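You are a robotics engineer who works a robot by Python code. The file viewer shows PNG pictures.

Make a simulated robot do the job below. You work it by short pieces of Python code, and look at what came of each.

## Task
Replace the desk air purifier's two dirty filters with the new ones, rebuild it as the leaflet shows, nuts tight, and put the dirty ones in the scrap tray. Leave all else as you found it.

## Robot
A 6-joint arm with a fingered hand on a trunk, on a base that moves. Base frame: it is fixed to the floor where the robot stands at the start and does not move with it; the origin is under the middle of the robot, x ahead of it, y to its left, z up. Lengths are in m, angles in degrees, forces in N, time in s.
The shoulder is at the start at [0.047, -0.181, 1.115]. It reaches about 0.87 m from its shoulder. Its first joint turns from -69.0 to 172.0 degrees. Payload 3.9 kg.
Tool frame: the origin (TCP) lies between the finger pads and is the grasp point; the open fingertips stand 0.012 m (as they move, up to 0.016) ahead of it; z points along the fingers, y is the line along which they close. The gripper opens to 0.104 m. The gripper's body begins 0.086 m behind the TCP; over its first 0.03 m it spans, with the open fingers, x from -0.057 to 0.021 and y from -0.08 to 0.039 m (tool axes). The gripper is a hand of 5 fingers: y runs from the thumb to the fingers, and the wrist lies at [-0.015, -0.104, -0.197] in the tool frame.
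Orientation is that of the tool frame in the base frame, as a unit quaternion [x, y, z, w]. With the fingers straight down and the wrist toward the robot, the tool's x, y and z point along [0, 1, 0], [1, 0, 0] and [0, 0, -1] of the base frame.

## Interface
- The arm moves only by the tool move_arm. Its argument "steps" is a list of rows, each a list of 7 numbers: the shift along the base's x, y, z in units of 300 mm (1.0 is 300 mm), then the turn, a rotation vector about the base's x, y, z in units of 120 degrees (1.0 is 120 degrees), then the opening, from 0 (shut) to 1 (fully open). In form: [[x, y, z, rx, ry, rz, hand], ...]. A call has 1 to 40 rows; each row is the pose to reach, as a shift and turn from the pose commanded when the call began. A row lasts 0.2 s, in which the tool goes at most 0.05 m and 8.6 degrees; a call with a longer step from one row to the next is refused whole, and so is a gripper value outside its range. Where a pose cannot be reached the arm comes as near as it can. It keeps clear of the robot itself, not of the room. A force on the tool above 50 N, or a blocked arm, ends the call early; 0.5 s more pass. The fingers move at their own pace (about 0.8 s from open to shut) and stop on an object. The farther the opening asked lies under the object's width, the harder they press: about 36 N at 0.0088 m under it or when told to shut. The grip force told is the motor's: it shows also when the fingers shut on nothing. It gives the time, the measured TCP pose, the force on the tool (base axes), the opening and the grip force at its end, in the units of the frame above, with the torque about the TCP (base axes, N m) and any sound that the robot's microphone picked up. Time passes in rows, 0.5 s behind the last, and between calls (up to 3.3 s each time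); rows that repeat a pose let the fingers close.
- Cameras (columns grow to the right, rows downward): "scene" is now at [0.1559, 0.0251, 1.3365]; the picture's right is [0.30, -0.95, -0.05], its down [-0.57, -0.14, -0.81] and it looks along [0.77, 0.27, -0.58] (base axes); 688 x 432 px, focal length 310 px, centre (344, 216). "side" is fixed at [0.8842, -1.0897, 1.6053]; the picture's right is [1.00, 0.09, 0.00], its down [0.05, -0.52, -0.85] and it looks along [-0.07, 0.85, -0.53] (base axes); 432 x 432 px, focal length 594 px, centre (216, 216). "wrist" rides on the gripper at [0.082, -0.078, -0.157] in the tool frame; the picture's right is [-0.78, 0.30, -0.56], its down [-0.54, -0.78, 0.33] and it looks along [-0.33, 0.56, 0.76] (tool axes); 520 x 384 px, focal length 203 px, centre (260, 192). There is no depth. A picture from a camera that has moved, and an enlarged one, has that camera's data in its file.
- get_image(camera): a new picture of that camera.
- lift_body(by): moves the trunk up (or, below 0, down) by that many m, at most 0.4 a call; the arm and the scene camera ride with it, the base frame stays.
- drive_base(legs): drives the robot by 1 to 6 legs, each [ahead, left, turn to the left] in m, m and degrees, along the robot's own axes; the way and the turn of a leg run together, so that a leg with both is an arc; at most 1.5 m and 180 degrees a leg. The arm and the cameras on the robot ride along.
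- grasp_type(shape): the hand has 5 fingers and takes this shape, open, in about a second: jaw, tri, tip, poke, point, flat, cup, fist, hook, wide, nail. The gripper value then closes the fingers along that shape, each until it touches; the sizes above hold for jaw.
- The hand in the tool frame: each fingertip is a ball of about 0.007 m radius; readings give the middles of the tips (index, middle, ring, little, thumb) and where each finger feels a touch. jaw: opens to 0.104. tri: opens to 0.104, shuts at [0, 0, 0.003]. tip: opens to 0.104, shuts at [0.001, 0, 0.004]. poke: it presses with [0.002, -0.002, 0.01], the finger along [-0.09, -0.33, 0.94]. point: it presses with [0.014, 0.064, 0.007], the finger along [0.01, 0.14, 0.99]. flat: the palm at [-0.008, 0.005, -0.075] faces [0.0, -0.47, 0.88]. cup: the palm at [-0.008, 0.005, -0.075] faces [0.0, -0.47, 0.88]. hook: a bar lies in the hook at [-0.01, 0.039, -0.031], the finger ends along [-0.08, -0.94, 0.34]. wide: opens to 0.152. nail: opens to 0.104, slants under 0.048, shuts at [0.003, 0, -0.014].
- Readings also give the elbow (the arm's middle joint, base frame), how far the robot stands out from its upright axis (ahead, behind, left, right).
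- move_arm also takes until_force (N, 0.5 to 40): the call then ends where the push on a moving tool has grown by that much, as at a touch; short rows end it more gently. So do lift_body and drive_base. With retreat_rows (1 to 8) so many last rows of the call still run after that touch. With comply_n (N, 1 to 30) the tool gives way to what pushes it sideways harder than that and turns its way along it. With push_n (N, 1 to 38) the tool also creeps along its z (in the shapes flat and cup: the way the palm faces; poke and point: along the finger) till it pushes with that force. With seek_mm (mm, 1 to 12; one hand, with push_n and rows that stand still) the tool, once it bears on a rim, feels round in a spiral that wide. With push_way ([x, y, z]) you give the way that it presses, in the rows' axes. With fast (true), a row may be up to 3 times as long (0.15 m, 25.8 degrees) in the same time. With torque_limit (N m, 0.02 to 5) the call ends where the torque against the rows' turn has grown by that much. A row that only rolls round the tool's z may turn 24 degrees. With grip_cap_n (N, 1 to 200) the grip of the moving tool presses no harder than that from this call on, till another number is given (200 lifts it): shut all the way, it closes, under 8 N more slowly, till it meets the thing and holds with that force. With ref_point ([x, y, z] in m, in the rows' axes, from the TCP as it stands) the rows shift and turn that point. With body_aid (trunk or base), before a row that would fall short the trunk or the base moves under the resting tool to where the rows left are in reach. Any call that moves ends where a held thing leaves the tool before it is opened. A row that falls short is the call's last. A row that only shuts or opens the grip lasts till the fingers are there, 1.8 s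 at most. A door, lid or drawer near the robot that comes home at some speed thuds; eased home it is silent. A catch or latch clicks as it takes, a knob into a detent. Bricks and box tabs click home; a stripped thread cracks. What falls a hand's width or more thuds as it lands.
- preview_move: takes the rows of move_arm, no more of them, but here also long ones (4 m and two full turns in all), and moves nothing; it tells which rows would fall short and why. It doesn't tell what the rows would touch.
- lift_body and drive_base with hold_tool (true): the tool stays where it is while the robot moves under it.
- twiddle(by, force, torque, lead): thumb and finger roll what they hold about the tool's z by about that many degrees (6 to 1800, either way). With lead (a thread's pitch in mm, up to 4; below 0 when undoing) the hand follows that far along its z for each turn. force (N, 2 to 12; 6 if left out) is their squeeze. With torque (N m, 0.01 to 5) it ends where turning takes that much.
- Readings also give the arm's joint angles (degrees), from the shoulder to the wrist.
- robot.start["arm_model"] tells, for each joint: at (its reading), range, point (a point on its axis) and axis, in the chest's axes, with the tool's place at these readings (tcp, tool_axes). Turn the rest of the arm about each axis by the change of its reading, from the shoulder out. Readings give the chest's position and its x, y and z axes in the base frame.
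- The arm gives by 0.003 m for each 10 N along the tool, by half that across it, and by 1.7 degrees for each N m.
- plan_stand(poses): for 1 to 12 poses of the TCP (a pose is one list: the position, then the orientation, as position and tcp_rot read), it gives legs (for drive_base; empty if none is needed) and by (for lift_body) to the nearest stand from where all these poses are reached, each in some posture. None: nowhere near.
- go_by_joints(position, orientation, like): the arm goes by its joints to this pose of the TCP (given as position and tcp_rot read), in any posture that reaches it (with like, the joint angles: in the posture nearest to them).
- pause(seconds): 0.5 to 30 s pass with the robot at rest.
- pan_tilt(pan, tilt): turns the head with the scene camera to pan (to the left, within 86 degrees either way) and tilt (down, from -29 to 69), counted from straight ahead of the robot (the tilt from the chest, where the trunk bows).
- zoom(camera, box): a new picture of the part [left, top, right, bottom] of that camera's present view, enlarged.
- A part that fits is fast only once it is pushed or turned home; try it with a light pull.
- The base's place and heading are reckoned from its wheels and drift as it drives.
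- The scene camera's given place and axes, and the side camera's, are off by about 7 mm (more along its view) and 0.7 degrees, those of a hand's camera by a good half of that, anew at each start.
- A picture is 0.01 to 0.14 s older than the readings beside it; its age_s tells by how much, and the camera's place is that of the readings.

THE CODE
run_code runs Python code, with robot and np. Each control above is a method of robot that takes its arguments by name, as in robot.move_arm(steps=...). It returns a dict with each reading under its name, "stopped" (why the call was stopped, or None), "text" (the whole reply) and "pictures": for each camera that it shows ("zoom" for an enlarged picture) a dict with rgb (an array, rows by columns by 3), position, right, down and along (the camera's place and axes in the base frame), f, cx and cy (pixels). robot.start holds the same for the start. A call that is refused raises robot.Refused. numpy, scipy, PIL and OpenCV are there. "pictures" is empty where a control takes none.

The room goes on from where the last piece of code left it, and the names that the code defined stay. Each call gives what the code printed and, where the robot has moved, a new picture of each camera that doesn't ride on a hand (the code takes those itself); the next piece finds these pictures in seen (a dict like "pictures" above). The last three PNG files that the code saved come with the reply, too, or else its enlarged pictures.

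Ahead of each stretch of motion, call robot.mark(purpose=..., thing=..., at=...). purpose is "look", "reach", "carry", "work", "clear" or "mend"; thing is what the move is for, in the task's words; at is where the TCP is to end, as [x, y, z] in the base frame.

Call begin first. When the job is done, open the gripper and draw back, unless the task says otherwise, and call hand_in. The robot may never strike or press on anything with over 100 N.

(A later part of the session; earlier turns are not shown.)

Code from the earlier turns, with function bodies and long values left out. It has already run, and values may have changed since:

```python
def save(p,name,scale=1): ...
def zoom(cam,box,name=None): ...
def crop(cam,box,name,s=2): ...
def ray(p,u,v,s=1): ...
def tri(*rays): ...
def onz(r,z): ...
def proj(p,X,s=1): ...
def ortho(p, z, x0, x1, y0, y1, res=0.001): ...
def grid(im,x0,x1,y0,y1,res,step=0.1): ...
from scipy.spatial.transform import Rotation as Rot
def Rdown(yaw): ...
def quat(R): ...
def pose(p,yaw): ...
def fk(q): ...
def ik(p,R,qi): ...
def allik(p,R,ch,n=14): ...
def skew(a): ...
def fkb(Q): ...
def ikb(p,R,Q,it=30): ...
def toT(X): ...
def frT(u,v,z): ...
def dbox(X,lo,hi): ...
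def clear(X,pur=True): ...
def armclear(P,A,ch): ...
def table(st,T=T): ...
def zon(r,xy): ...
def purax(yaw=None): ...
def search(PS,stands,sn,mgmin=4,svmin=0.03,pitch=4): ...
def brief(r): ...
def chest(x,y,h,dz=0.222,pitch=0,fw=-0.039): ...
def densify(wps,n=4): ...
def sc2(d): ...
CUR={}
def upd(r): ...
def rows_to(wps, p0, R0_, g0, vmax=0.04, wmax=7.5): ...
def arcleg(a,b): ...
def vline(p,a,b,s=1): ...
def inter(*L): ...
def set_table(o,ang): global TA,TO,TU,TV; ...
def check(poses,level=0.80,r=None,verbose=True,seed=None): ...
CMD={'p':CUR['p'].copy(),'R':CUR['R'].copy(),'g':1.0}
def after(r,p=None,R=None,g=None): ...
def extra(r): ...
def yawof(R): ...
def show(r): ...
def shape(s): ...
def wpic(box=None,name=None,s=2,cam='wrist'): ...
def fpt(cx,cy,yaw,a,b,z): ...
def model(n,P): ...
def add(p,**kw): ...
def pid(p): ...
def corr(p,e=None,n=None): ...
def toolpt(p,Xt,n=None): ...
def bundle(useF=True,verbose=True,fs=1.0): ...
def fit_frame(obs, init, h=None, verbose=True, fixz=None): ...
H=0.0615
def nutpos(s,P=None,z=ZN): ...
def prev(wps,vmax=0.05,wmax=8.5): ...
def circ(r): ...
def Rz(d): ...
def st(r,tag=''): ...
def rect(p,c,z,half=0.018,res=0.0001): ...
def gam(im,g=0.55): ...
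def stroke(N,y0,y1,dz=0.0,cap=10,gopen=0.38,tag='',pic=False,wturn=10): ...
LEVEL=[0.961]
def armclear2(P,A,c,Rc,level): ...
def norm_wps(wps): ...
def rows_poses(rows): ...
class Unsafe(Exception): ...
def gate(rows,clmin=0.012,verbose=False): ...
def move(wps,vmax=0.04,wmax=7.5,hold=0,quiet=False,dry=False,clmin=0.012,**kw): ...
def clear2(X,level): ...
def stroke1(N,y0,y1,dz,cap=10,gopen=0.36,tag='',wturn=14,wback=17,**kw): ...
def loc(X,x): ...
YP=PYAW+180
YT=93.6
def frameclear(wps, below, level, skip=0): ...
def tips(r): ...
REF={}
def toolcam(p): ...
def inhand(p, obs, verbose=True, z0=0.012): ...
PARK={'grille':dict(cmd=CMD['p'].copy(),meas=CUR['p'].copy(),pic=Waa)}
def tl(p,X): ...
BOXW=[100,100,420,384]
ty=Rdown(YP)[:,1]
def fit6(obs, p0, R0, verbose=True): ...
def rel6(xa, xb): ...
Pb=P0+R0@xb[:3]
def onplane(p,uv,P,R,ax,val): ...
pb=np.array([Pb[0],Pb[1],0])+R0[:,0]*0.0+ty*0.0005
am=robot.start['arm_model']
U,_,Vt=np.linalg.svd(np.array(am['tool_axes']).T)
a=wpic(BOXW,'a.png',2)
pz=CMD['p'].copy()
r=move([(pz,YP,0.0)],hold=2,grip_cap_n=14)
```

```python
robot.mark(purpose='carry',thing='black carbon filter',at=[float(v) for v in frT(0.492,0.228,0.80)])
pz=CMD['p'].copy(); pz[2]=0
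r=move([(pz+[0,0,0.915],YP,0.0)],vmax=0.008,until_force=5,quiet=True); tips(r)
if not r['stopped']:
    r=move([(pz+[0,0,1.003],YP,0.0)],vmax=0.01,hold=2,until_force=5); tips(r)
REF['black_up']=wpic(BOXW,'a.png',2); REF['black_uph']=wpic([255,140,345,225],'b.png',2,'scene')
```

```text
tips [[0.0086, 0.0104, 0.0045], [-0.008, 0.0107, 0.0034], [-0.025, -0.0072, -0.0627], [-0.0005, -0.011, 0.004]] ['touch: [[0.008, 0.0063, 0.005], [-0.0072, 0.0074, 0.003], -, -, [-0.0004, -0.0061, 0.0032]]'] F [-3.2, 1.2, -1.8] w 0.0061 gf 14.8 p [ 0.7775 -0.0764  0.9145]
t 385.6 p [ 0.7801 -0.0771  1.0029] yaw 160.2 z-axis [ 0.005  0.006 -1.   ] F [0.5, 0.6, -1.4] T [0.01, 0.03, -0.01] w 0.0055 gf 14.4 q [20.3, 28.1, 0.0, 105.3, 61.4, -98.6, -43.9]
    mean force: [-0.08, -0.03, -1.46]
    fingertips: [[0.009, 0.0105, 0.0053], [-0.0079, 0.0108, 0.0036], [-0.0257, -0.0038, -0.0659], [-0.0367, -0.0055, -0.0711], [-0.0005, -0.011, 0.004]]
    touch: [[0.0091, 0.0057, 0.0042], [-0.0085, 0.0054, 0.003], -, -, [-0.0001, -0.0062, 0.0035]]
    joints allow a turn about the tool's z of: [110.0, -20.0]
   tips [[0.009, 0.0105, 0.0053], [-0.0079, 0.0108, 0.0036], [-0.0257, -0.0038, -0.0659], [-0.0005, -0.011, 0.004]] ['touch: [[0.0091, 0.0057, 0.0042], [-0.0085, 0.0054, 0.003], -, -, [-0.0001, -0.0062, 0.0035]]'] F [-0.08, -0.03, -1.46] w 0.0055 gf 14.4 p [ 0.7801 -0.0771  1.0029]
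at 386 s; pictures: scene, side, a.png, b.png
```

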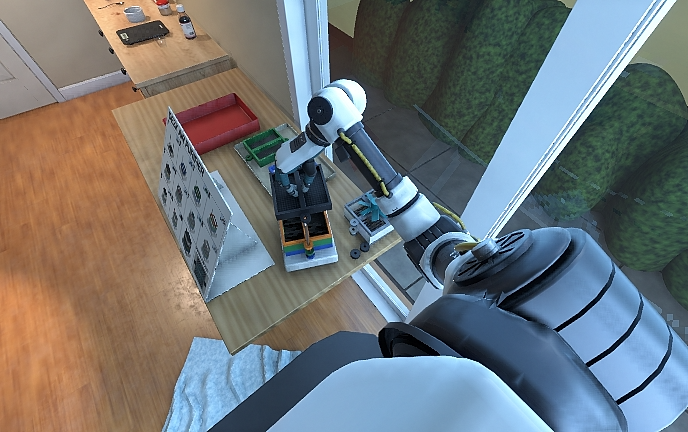

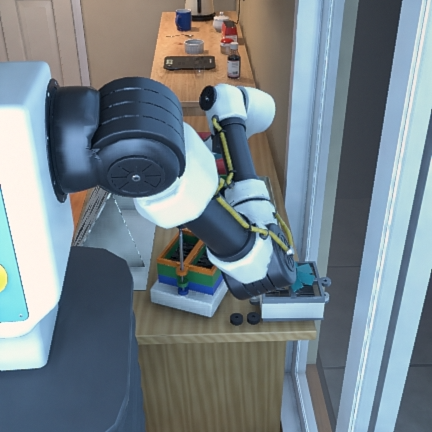

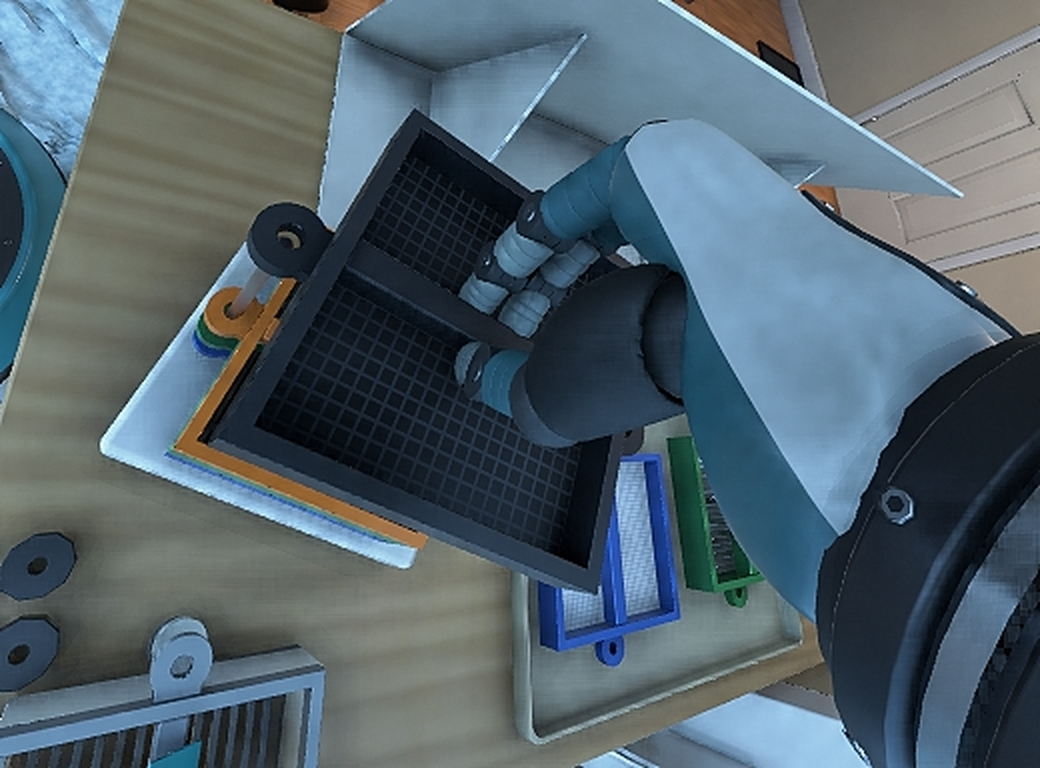

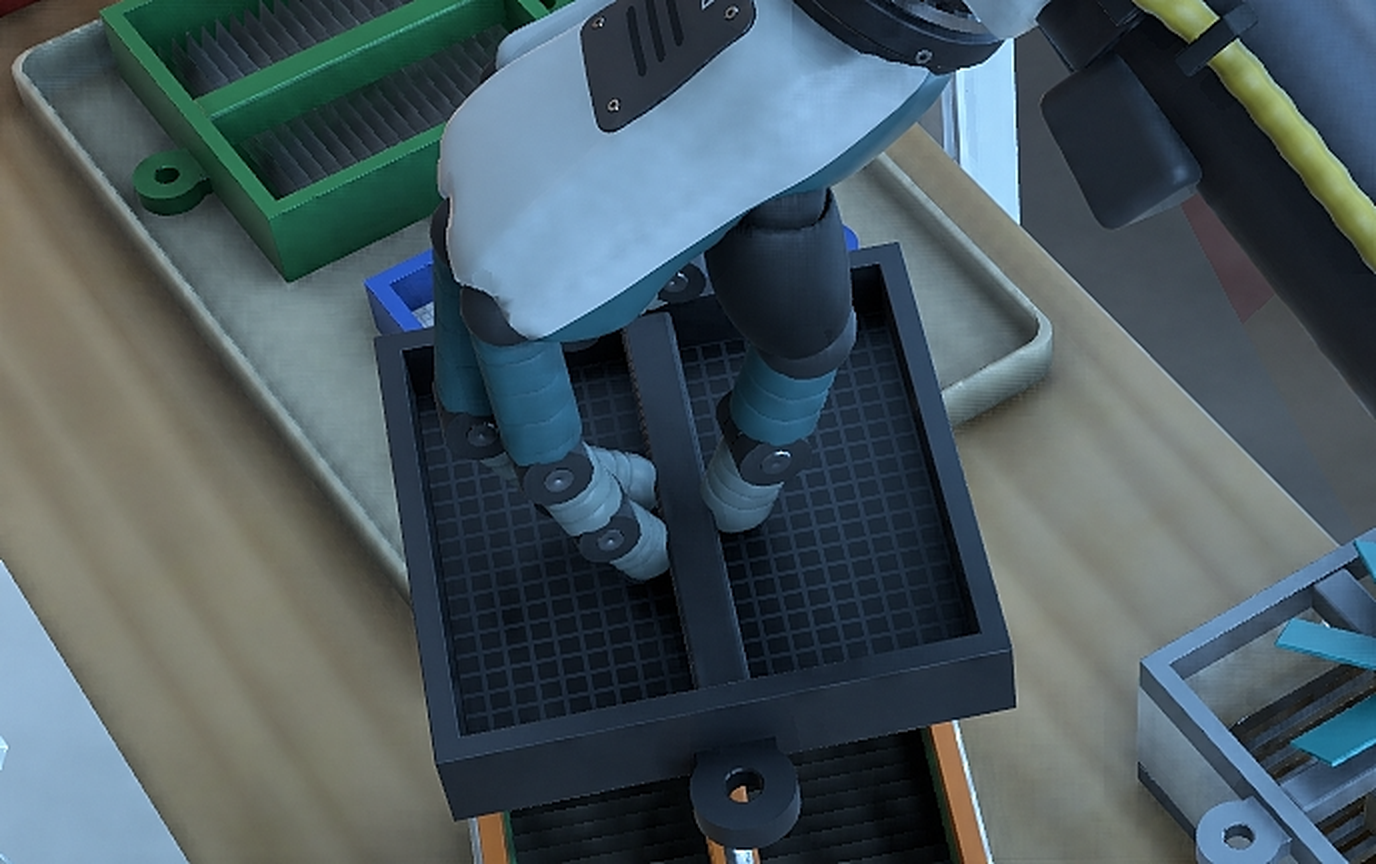

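```python
LEVEL[0]=0.881
hh=REF['black_uph']
for uv in [(1046,372),(950,420)]: print(toT(onz(corr(hh),uv[0],uv[1],0.782,2)) if 0 else toT(onplane(hh,uv,np.zeros(3),np.eye(3),2,0.782)))
for uv in [(1040,345),(945,395)]: print(toT(onplane(hh,uv,np.zeros(3),np.eye(3),2,0.797)))
pB=frT(0.492,0.226,0)
W=[(frT(0.39,0.185,1.003),125),(frT(0.465,0.225,0.992),97),(frT(0.492,0.232,0.93),YT),(pB+[0,0,0.832],YT)]
print(frameclear(W,0.019,0.881))
if move(W,vmax=0.035,wmax=6.5,dry=True):
    r=move(W,vmax=0.035,wmax=6.5,hold=1); tips(r)
    a=wpic(BOXW,'a.png',2); b=wpic([300,150,400,240],'b.png',2,'scene')
```

```text
[0.5088 0.2987 0.782 ]
[0.4719 0.2999 0.782 ]
[0.5061 0.2979 0.797 ]
[0.4694 0.2981 0.797 ]
0.006055555555555387
True err 0.0000 cl 0.043 mg 20.2 sv 0.078 | every row is in reach 16 rows
t 389.4 p [0.9598 0.0131 0.8322] yaw 93.7 z-axis [ 0.002  0.002 -1.   ] F [-0.4, -0.4, -0.6] T [0.01, 0.01, -0.03] w 0.006 gf 14.3 q [21.6, 26.7, 0.0, 63.1, 31.0, -50.6, -10.9]
    fingertips: [[0.0095, 0.0111, 0.0049], [-0.0079, 0.0108, 0.0036], [-0.0257, -0.0038, -0.0659], [-0.0367, -0.0055, -0.0711], [0.0008, -0.0108, 0.0032]]
    touch: [[0.0095, 0.0069, 0.0037], [-0.0078, 0.0063, 0.0025], -, -, [0.0016, -0.006, 0.0035]]
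    joints allow a turn about the tool's z of: [90.0, -30.0]
   tips [[0.0095, 0.0111, 0.0049], [-0.0079, 0.0108, 0.0036], [-0.0257, -0.0038, -0.0659], [0.0008, -0.0108, 0.0032]] ['touch: [[0.0095, 0.0069, 0.0037], [-0.0078, 0.0063, 0.0025], -, -, [0.0016, -0.006, 0.0035]]'] F [-0.4, -0.4, -0.6] w 0.006 gf 14.3 p [0.9598 0.0131 0.8322]
at 389 s; pictures: scene, side, a.png, b.png
```

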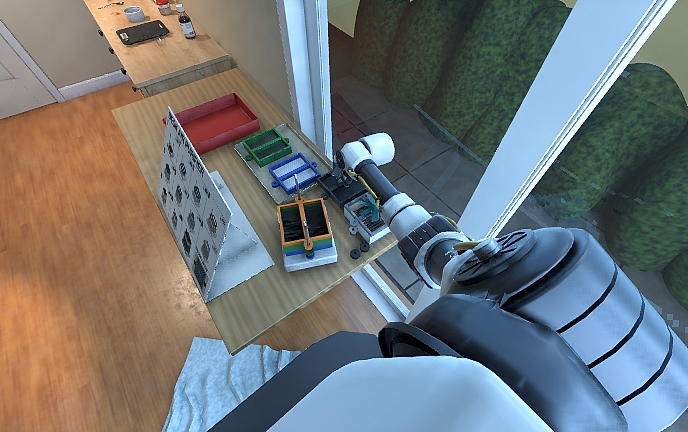

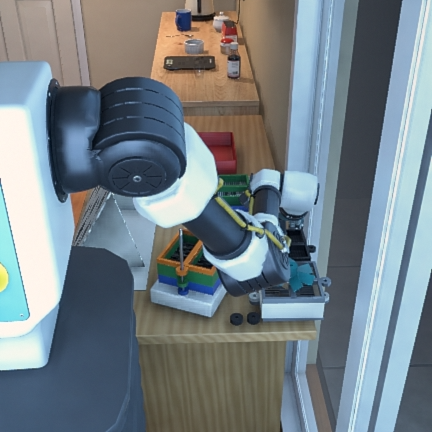

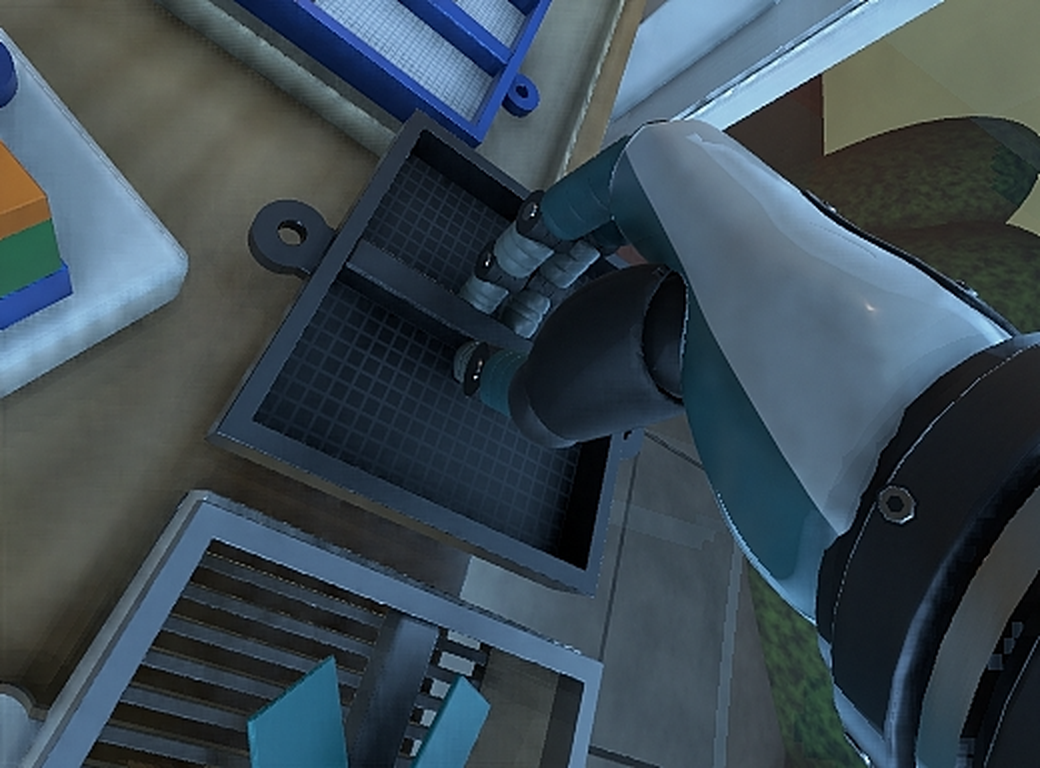

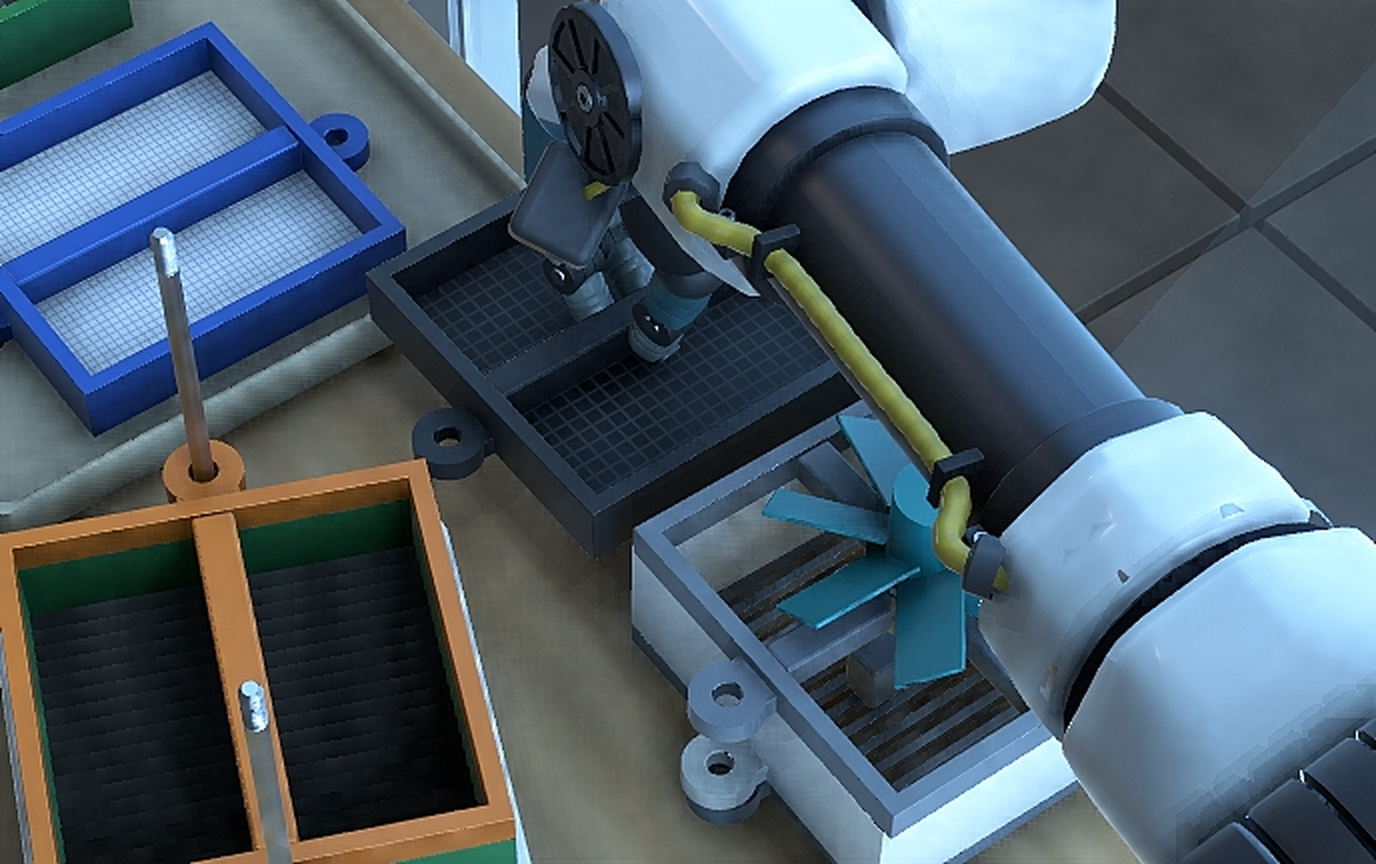

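```python
pB=frT(0.490,0.2245,0)
r=move([(pB+[0,0,0.812],YT),(pB+[0,0,0.794],YT)],vmax=0.005,until_force=3); tips(r)
a=wpic(BOXW,'a.png',2); b=wpic([300,150,400,240],'b.png',2,'scene')
```

```text
t 391.8 p [0.9579 0.013  0.8001] yaw 93.7 z-axis [ 0.002  0.002 -1.   ] F [0.4, 0.1, 0.1] T [0.04, 0.02, -0.02] w 0.0045 gf 13.9 q [23.9, 24.7, 0.0, 54.6, 31.7, -45.0, -15.2]
    fingertips: [[0.0102, 0.0106, 0.0056], [-0.0079, 0.0108, 0.0036], [-0.0257, -0.0038, -0.0659], [-0.0367, -0.0055, -0.0711], [0.0008, -0.0108, 0.0032]]
    touch: [[0.0099, 0.0054, 0.0054], [-0.0094, 0.0062, 0.003], -, -, [0.001, -0.0061, 0.0037]]
    joints allow a turn about the tool's z of: [80.0, -20.0]
    stopped in row 9: the force on the tool changed by as much as was asked; the commanded pose now lies on the row's line, as far along as the tool got
   tips [[0.0102, 0.0106, 0.0056], [-0.0079, 0.0108, 0.0036], [-0.0257, -0.0038, -0.0659], [0.0008, -0.0108, 0.0032]] ['touch: [[0.0099, 0.0054, 0.0054], [-0.0094, 0.0062, 0.003], -, -, [0.001, -0.0061, 0.0037]]'] F [0.4, 0.1, 0.1] w 0.0045 gf 13.9 p [0.9579 0.013  0.8001]
at 392 s; pictures: scene, side, a.png, b.png
```

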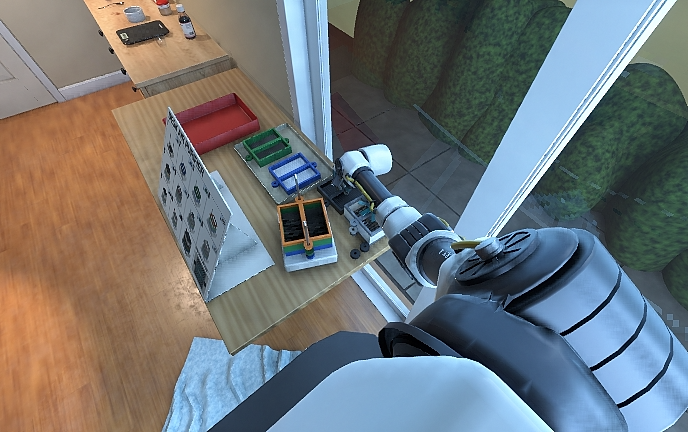

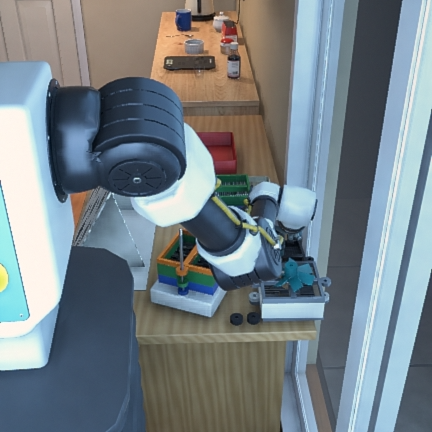

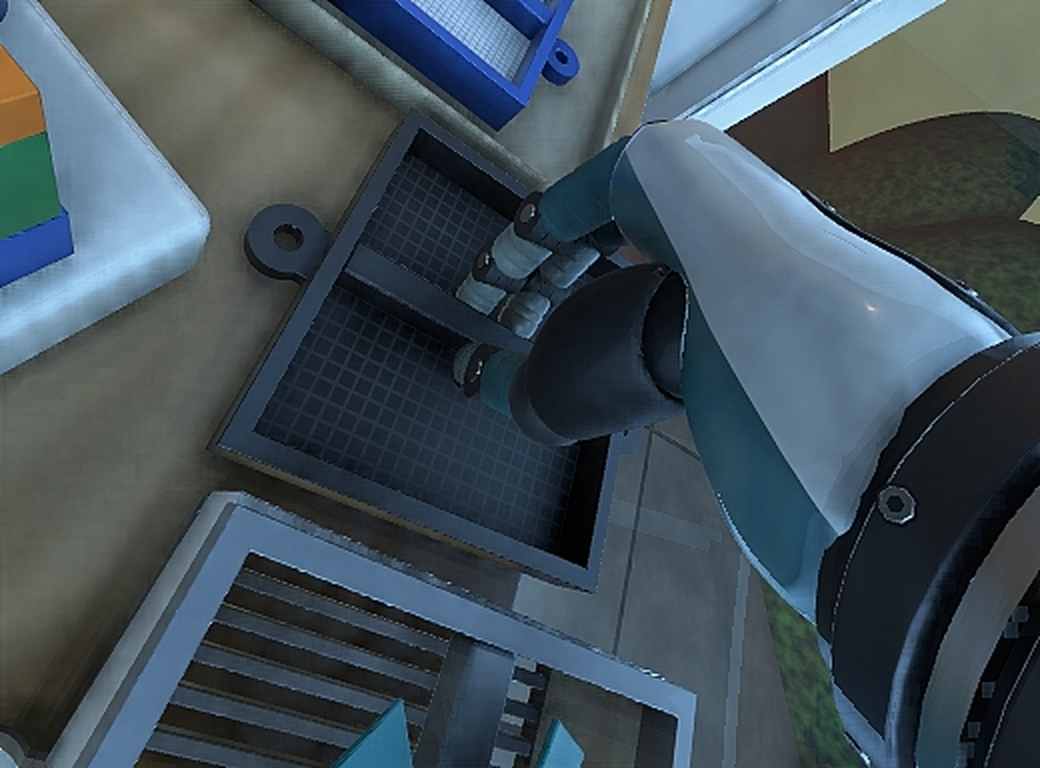

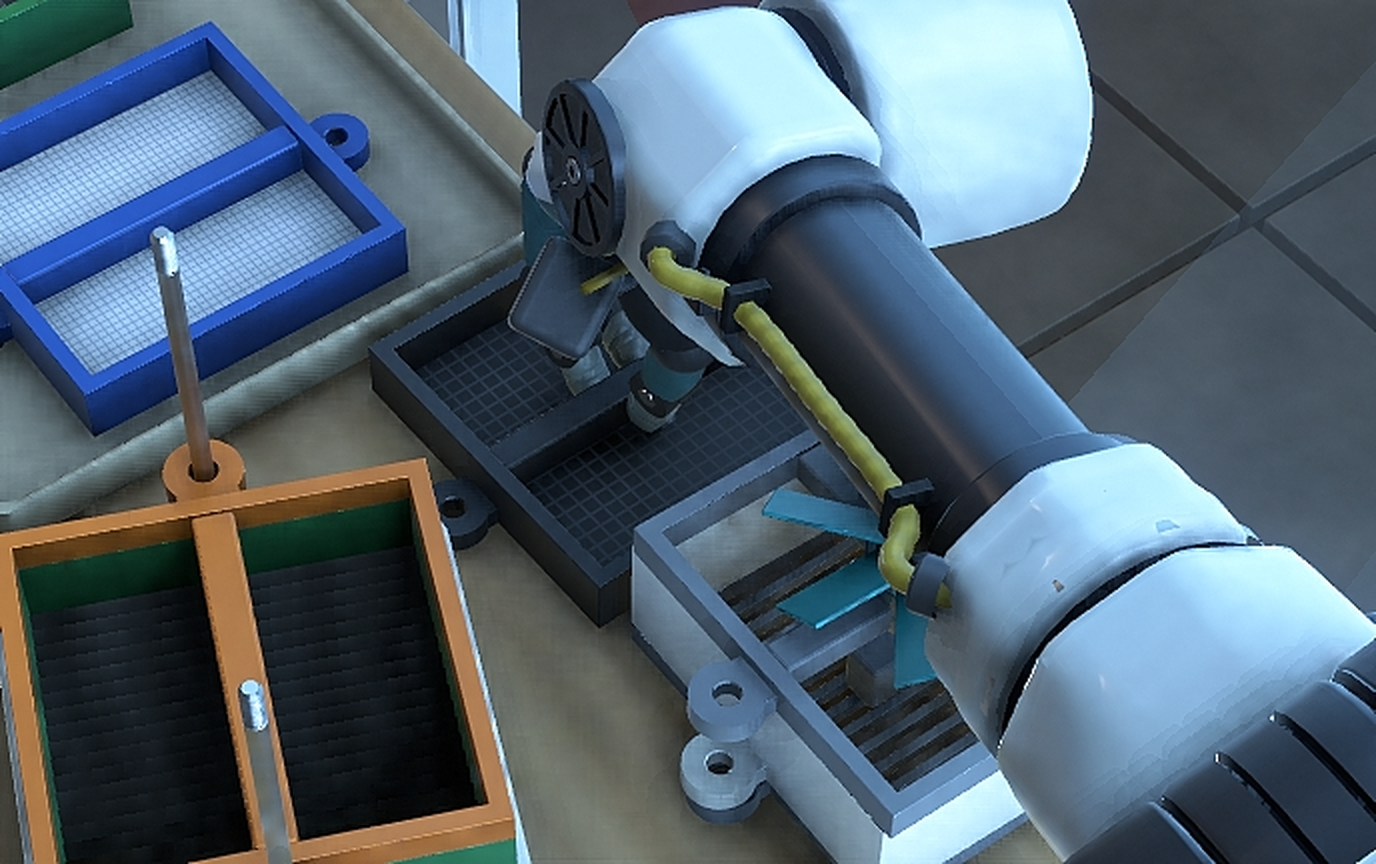

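```python
PARK['black']=dict(cmd=CMD['p'].copy(),yaw=yawof(CMD['R']),meas=CUR['p'].copy(),pic=a)
RP=Rdown(YP)
Po=np.array([Pb[0],Pb[1],0.881])
for nm,uv,ax,val in [('far right top',(427,459),2,0),('near right top',(514,820),2,0),('inner top',(409,477),2,0),('inner bottom',(412,498),0,-0.0565),('bar',(192,518),0,-0.0565),('bar',(234,513),0,-0.0565),('pleat',(416,545),0,-0.0565)]:
    print(nm,onplane(b,uv,Po,RP,ax,val))
pc_=CMD['p'].copy()
robot.mark(purpose='clear',thing='black carbon filter',at=[float(v) for v in pc_+[0,0,0.05]])
r=move([(pc_,CMD['R'],0.28)],quiet=True); tips(r)
robot.mark(purpose='reach',thing='orange gasket',at=[pb[0],pb[1],0.879])
po=pb+ty*0.0005
W=[(pc_+[0,0,0.04],YT),(frT(0.475,0.22,0.93),97),(frT(0.41,0.19,0.995),122),(po+[0,0,0.995],YP),(po+[0,0,0.90],YP)]
if move(W,dry=True):
    r=move(W,vmax=0.04,wmax=7.5); tips(r)
    a=wpic(BOXW,'a.png',2); b=wpic([255,160,345,245],'b.png',2,'scene')
```

```text
far right top [-0.0613 -0.061   0.    ]
near right top [ 0.0617 -0.0601  0.    ]
inner top [-0.0561 -0.0548  0.    ]
inner bottom [-0.0565 -0.0552  0.0102]
bar [-0.0565  0.0067  0.0015]
bar [-0.0565 -0.005   0.0026]
pleat [-0.0565 -0.0552  0.0323]
   tips [[0.0093, 0.022, 0.0042], [-0.0095, 0.0205, 0.0035], [-0.0252, -0.0073, -0.056], [-0.0006, -0.023, 0.0037]] [] F [0.12, 0.4, 0.06] w 0.0301 gf 0.1 p [0.9575 0.0126 0.8   ]
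True err 0.0000 cl 0.045 mg 17.1 sv 0.081 | every row is in reach 17 rows
t 397.2 p [ 0.7768 -0.0799  0.8988] yaw 160.0 z-axis [ 0.001 -0.002 -1.   ] F [-0.9, -0.4, -0.4] T [0.01, 0.02, 0.08] w 0.0301 gf 0.0 q [15.3, 22.1, 0.0, 93.8, 54.3, -89.3, -56.5]
    fingertips: [[0.0093, 0.022, 0.0042], [-0.0095, 0.0205, 0.0035], [-0.0252, -0.0073, -0.056], [-0.0357, -0.0072, -0.0624], [-0.0006, -0.023, 0.0037]]
    joints allow a turn about the tool's z of: [130.0, -40.0]
   tips [[0.0093, 0.022, 0.0042], [-0.0095, 0.0205, 0.0035], [-0.0252, -0.0073, -0.056], [-0.0006, -0.023, 0.0037]] [] F [-0.9, -0.4, -0.4] w 0.0301 gf 0.0 p [ 0.7768 -0.0799  0.8988]
at 397 s; pictures: scene, side, a.png, b.png
```

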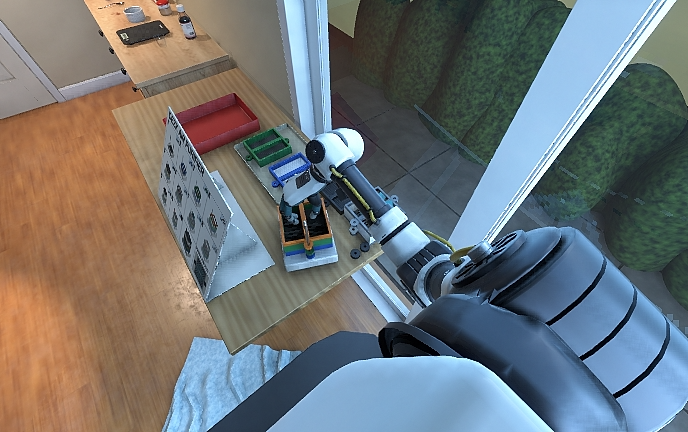

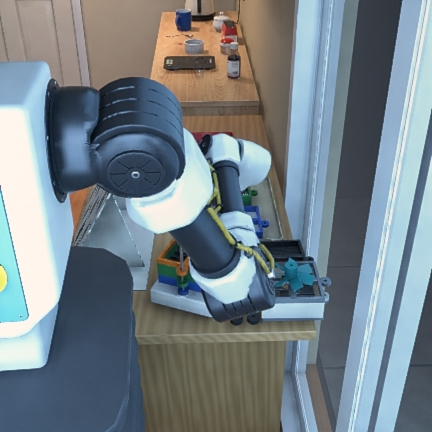

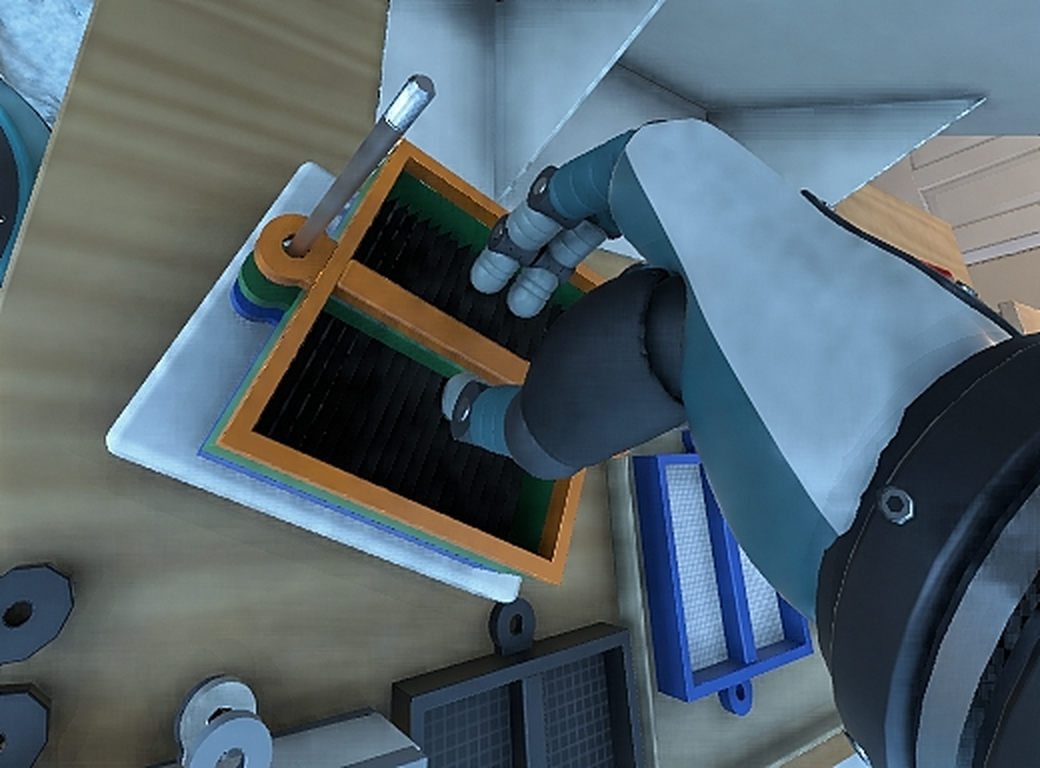

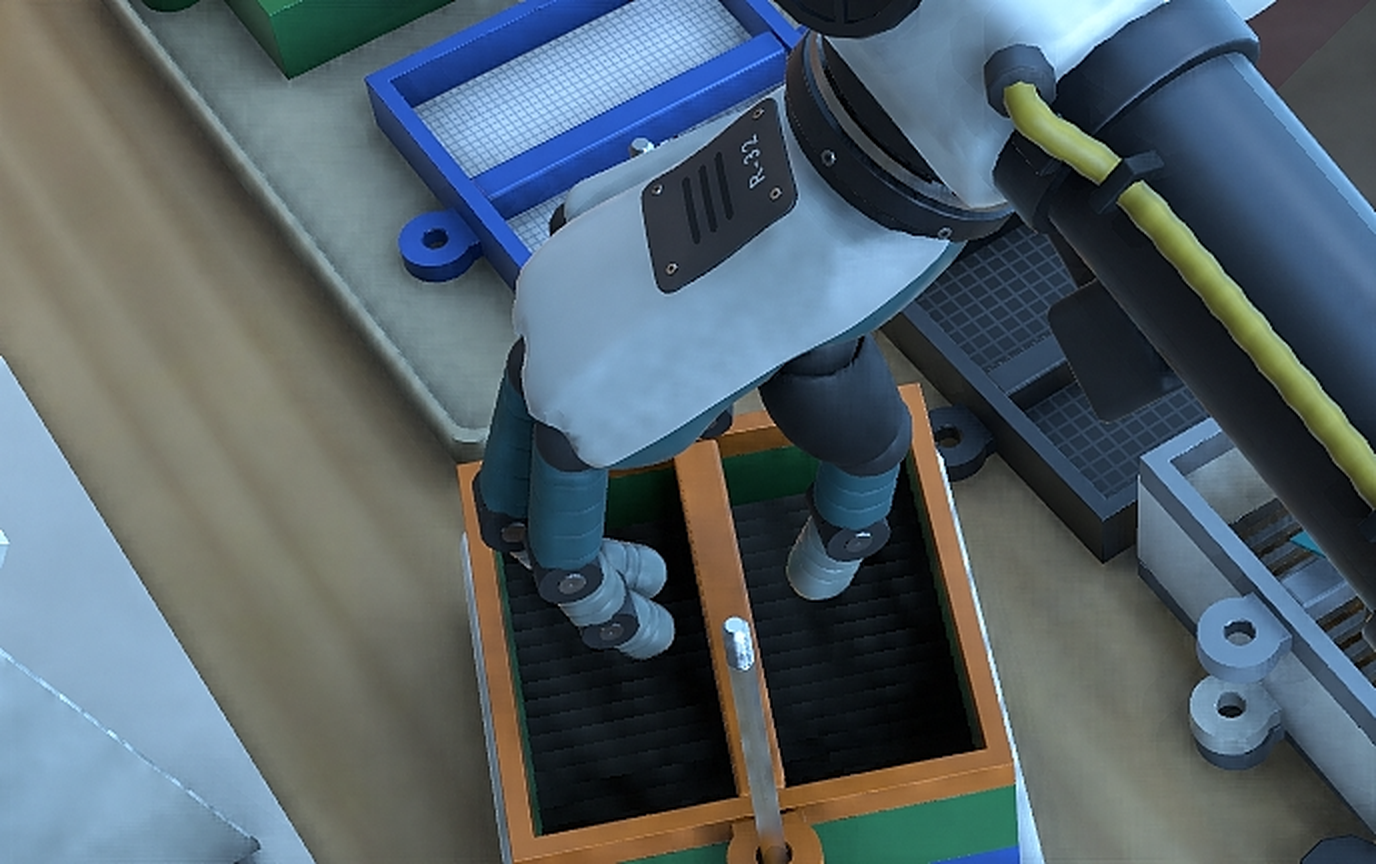

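```python
po=po+np.array([0,0.0008,0])
r=move([(po+[0,0,0.8800],YP,0.28)],vmax=0.005,until_force=3,quiet=True); tips(r)
if not r['stopped']:
    r=move([(po+[0,0,0.8800],YP,0.0)],hold=3,grip_cap_n=14); tips(r)
REF['orange_on']=wpic(BOXW,'a.png',2); b=wpic([255,160,345,245],'b.png',2,'scene')
```

```text
tips [[0.0093, 0.022, 0.0042], [-0.0095, 0.0205, 0.0035], [-0.0252, -0.0073, -0.056], [-0.0006, -0.023, 0.0037]] [] F [-0.4, -0.1, -0.5] w 0.0301 gf 0.0 p [ 0.7762 -0.0769  0.8787]
t 400.9 p [ 0.7764 -0.0767  0.8788] yaw 160.0 z-axis [ 0.002  0.001 -1.   ] F [-0.5, 0.6, -0.4] T [0.0, 0.02, -0.04] w 0.0089 gf 13.9 q [15.4, 21.0, 0.0, 90.4, 53.2, -87.3, -59.2]
    mean force: [-0.33, 0.3, 0.12]
    fingertips: [[0.0095, 0.01, 0.0035], [-0.0075, 0.0107, 0.0033], [-0.0241, -0.0064, -0.0641], [-0.0356, -0.0078, -0.0691], [-0.0002, -0.0115, 0.0019]]
    touch: [[0.0091, 0.0058, 0.0042], [-0.0072, 0.0063, 0.0029], -, -, [-0.0001, -0.0064, 0.0021]]
    joints allow a turn about the tool's z of: [190.0, -50.0]
   tips [[0.0095, 0.01, 0.0035], [-0.0075, 0.0107, 0.0033], [-0.0241, -0.0064, -0.0641], [-0.0002, -0.0115, 0.0019]] ['touch: [[0.0091, 0.0058, 0.0042], [-0.0072, 0.0063, 0.0029], -, -, [-0.0001, -0.0064, 0.0021]]'] F [-0.33, 0.3, 0.12] w 0.0089 gf 13.9 p [ 0.7764 -0.0767  0.8788]
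at 401 s; pictures: scene, side, a.png, b.png
```

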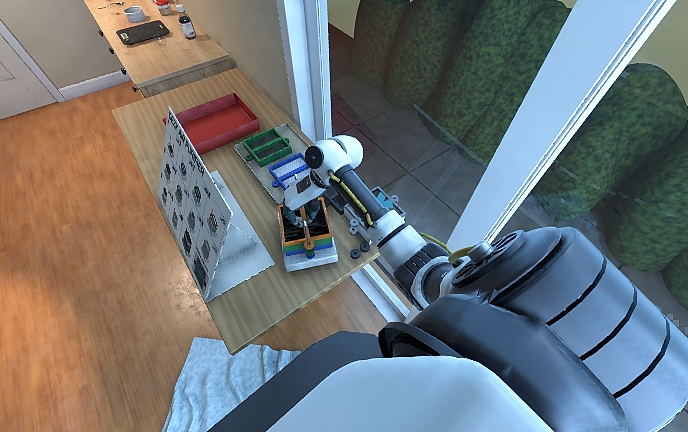

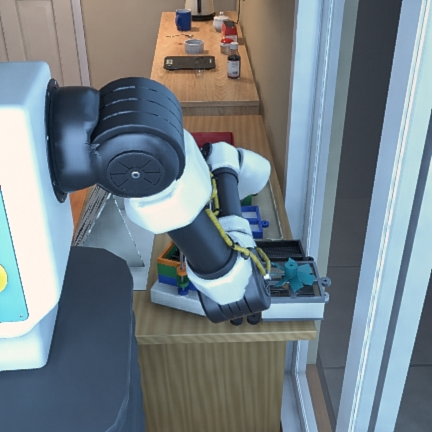

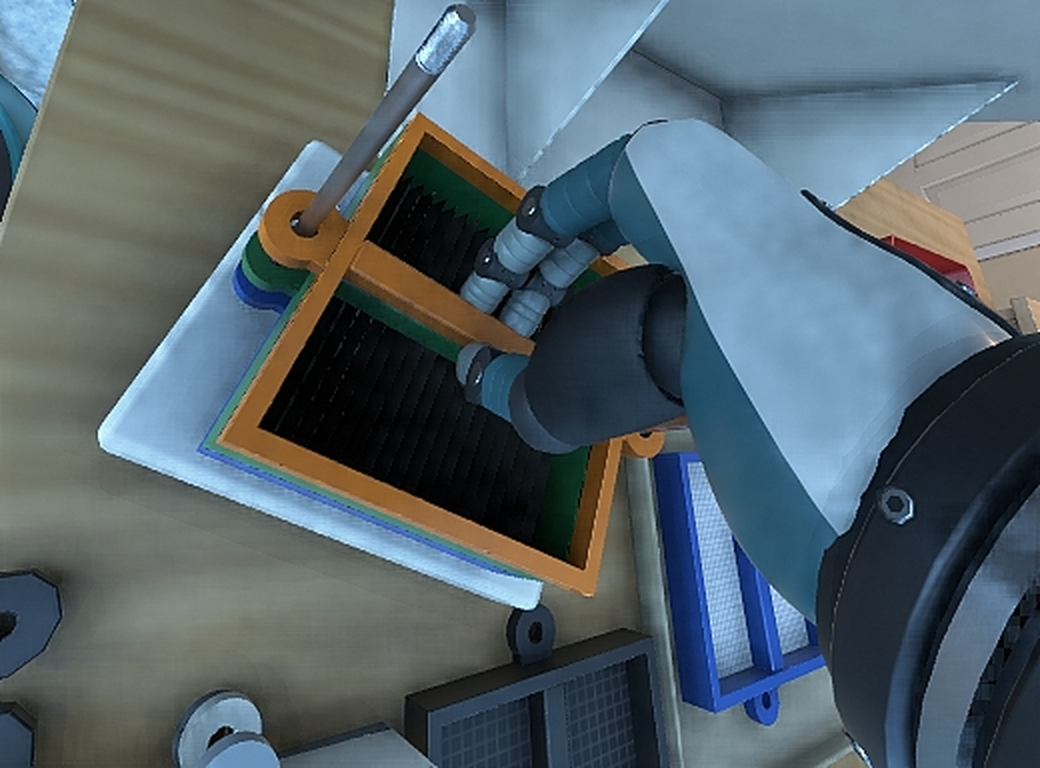

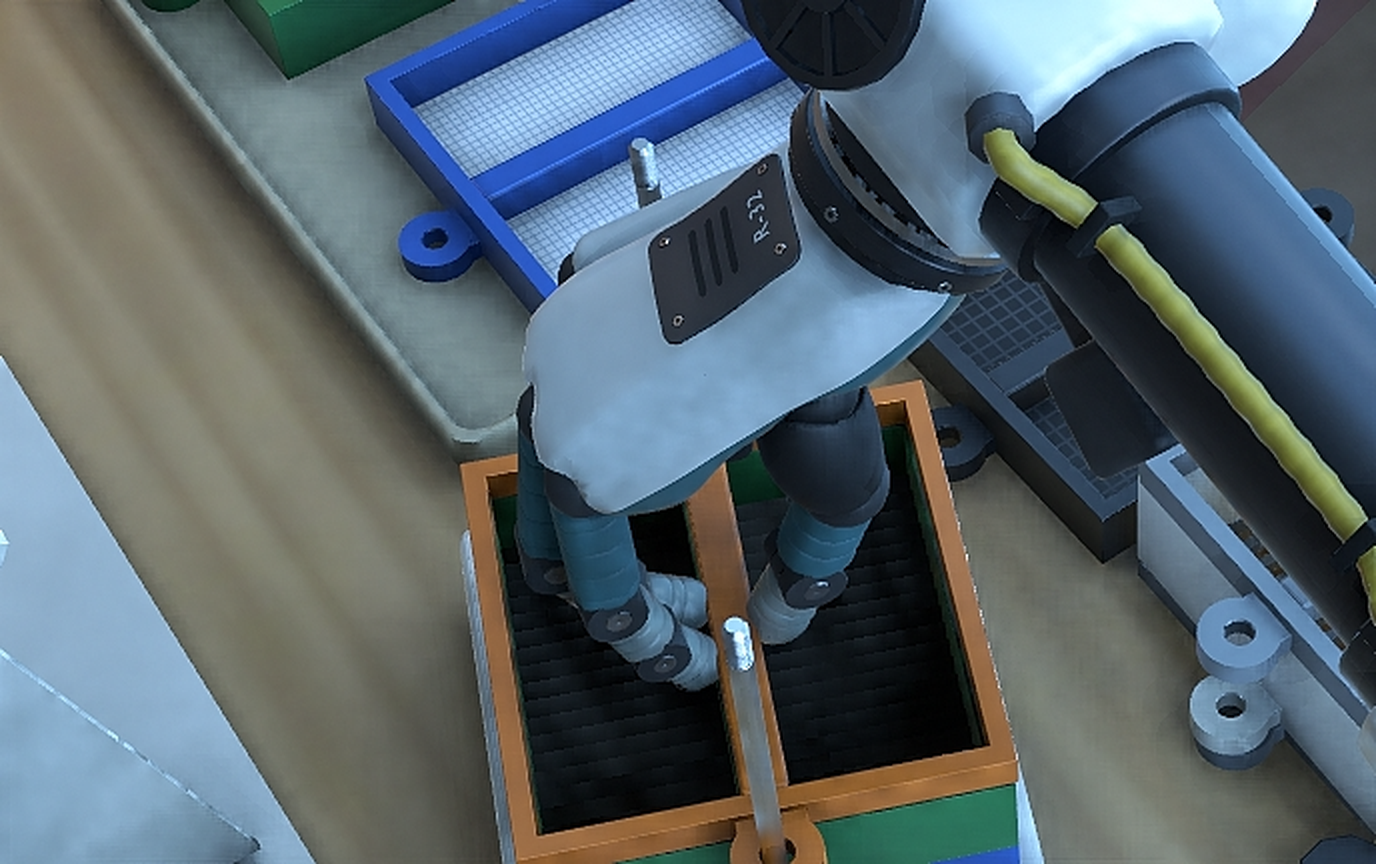

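```python
robot.mark(purpose='carry',thing='orange gasket',at=[float(v) for v in pB+[0,0,0.812]])
r=move([(po+[0,0,0.895],YP,0.0)],vmax=0.008,until_force=5,quiet=True); tips(r)
if not r['stopped']:
    r=move([(po+[0,0,0.993],YP,0.0)],vmax=0.01,hold=2,until_force=5); tips(r)
REF['orange_up']=wpic(BOXW,'a.png',2); REF['orange_uph']=wpic([255,140,345,225],'b.png',2,'scene')
```

```text
tips [[0.0087, 0.0108, 0.0039], [-0.0075, 0.0107, 0.0033], [-0.0252, -0.0053, -0.0653], [-0.0002, -0.0115, 0.0019]] ['touch: [[0.0086, 0.0061, 0.004], [-0.0075, 0.0065, 0.0032], -, -, [-0.0003, -0.0059, 0.0019]]'] F [-0.8, 1.7, -1.5] w 0.0089 gf 14.1 p [ 0.7761 -0.0788  0.8954]
t 406.7 p [ 0.7776 -0.0776  0.9917] yaw 160.0 z-axis [ 0.002  0.001 -1.   ] F [-0.4, 0.3, -0.4] T [0.02, -0.01, -0.02] w 0.0089 gf 14.1 q [19.5, 27.2, 0.0, 104.5, 60.3, -97.9, -44.8]
    mean force: [0.12, -0.07, -0.91]
    fingertips: [[0.0091, 0.0099, 0.0032], [-0.0097, 0.0107, 0.0028], [-0.0254, -0.0036, -0.0654], [-0.0364, -0.0042, -0.0716], [-0.0002, -0.0115, 0.0019]]
    touch: [[0.0096, 0.006, 0.0039], [-0.0089, 0.0058, 0.0025], -, -, [-0.0003, -0.0064, 0.003]]
    joints allow a turn about the tool's z of: [110.0, -30.0]
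   tips [[0.0091, 0.0099, 0.0032], [-0.0097, 0.0107, 0.0028], [-0.0254, -0.0036, -0.0654], [-0.0002, -0.0115, 0.0019]] ['touch: [[0.0096, 0.006, 0.0039], [-0.0089, 0.0058, 0.0025], -, -, [-0.0003, -0.0064, 0.003]]'] F [0.12, -0.07, -0.91] w 0.0089 gf 14.1 p [ 0.7776 -0.0776  0.9917]
at 407 s; pictures: scene, side, a.png, b.png
```

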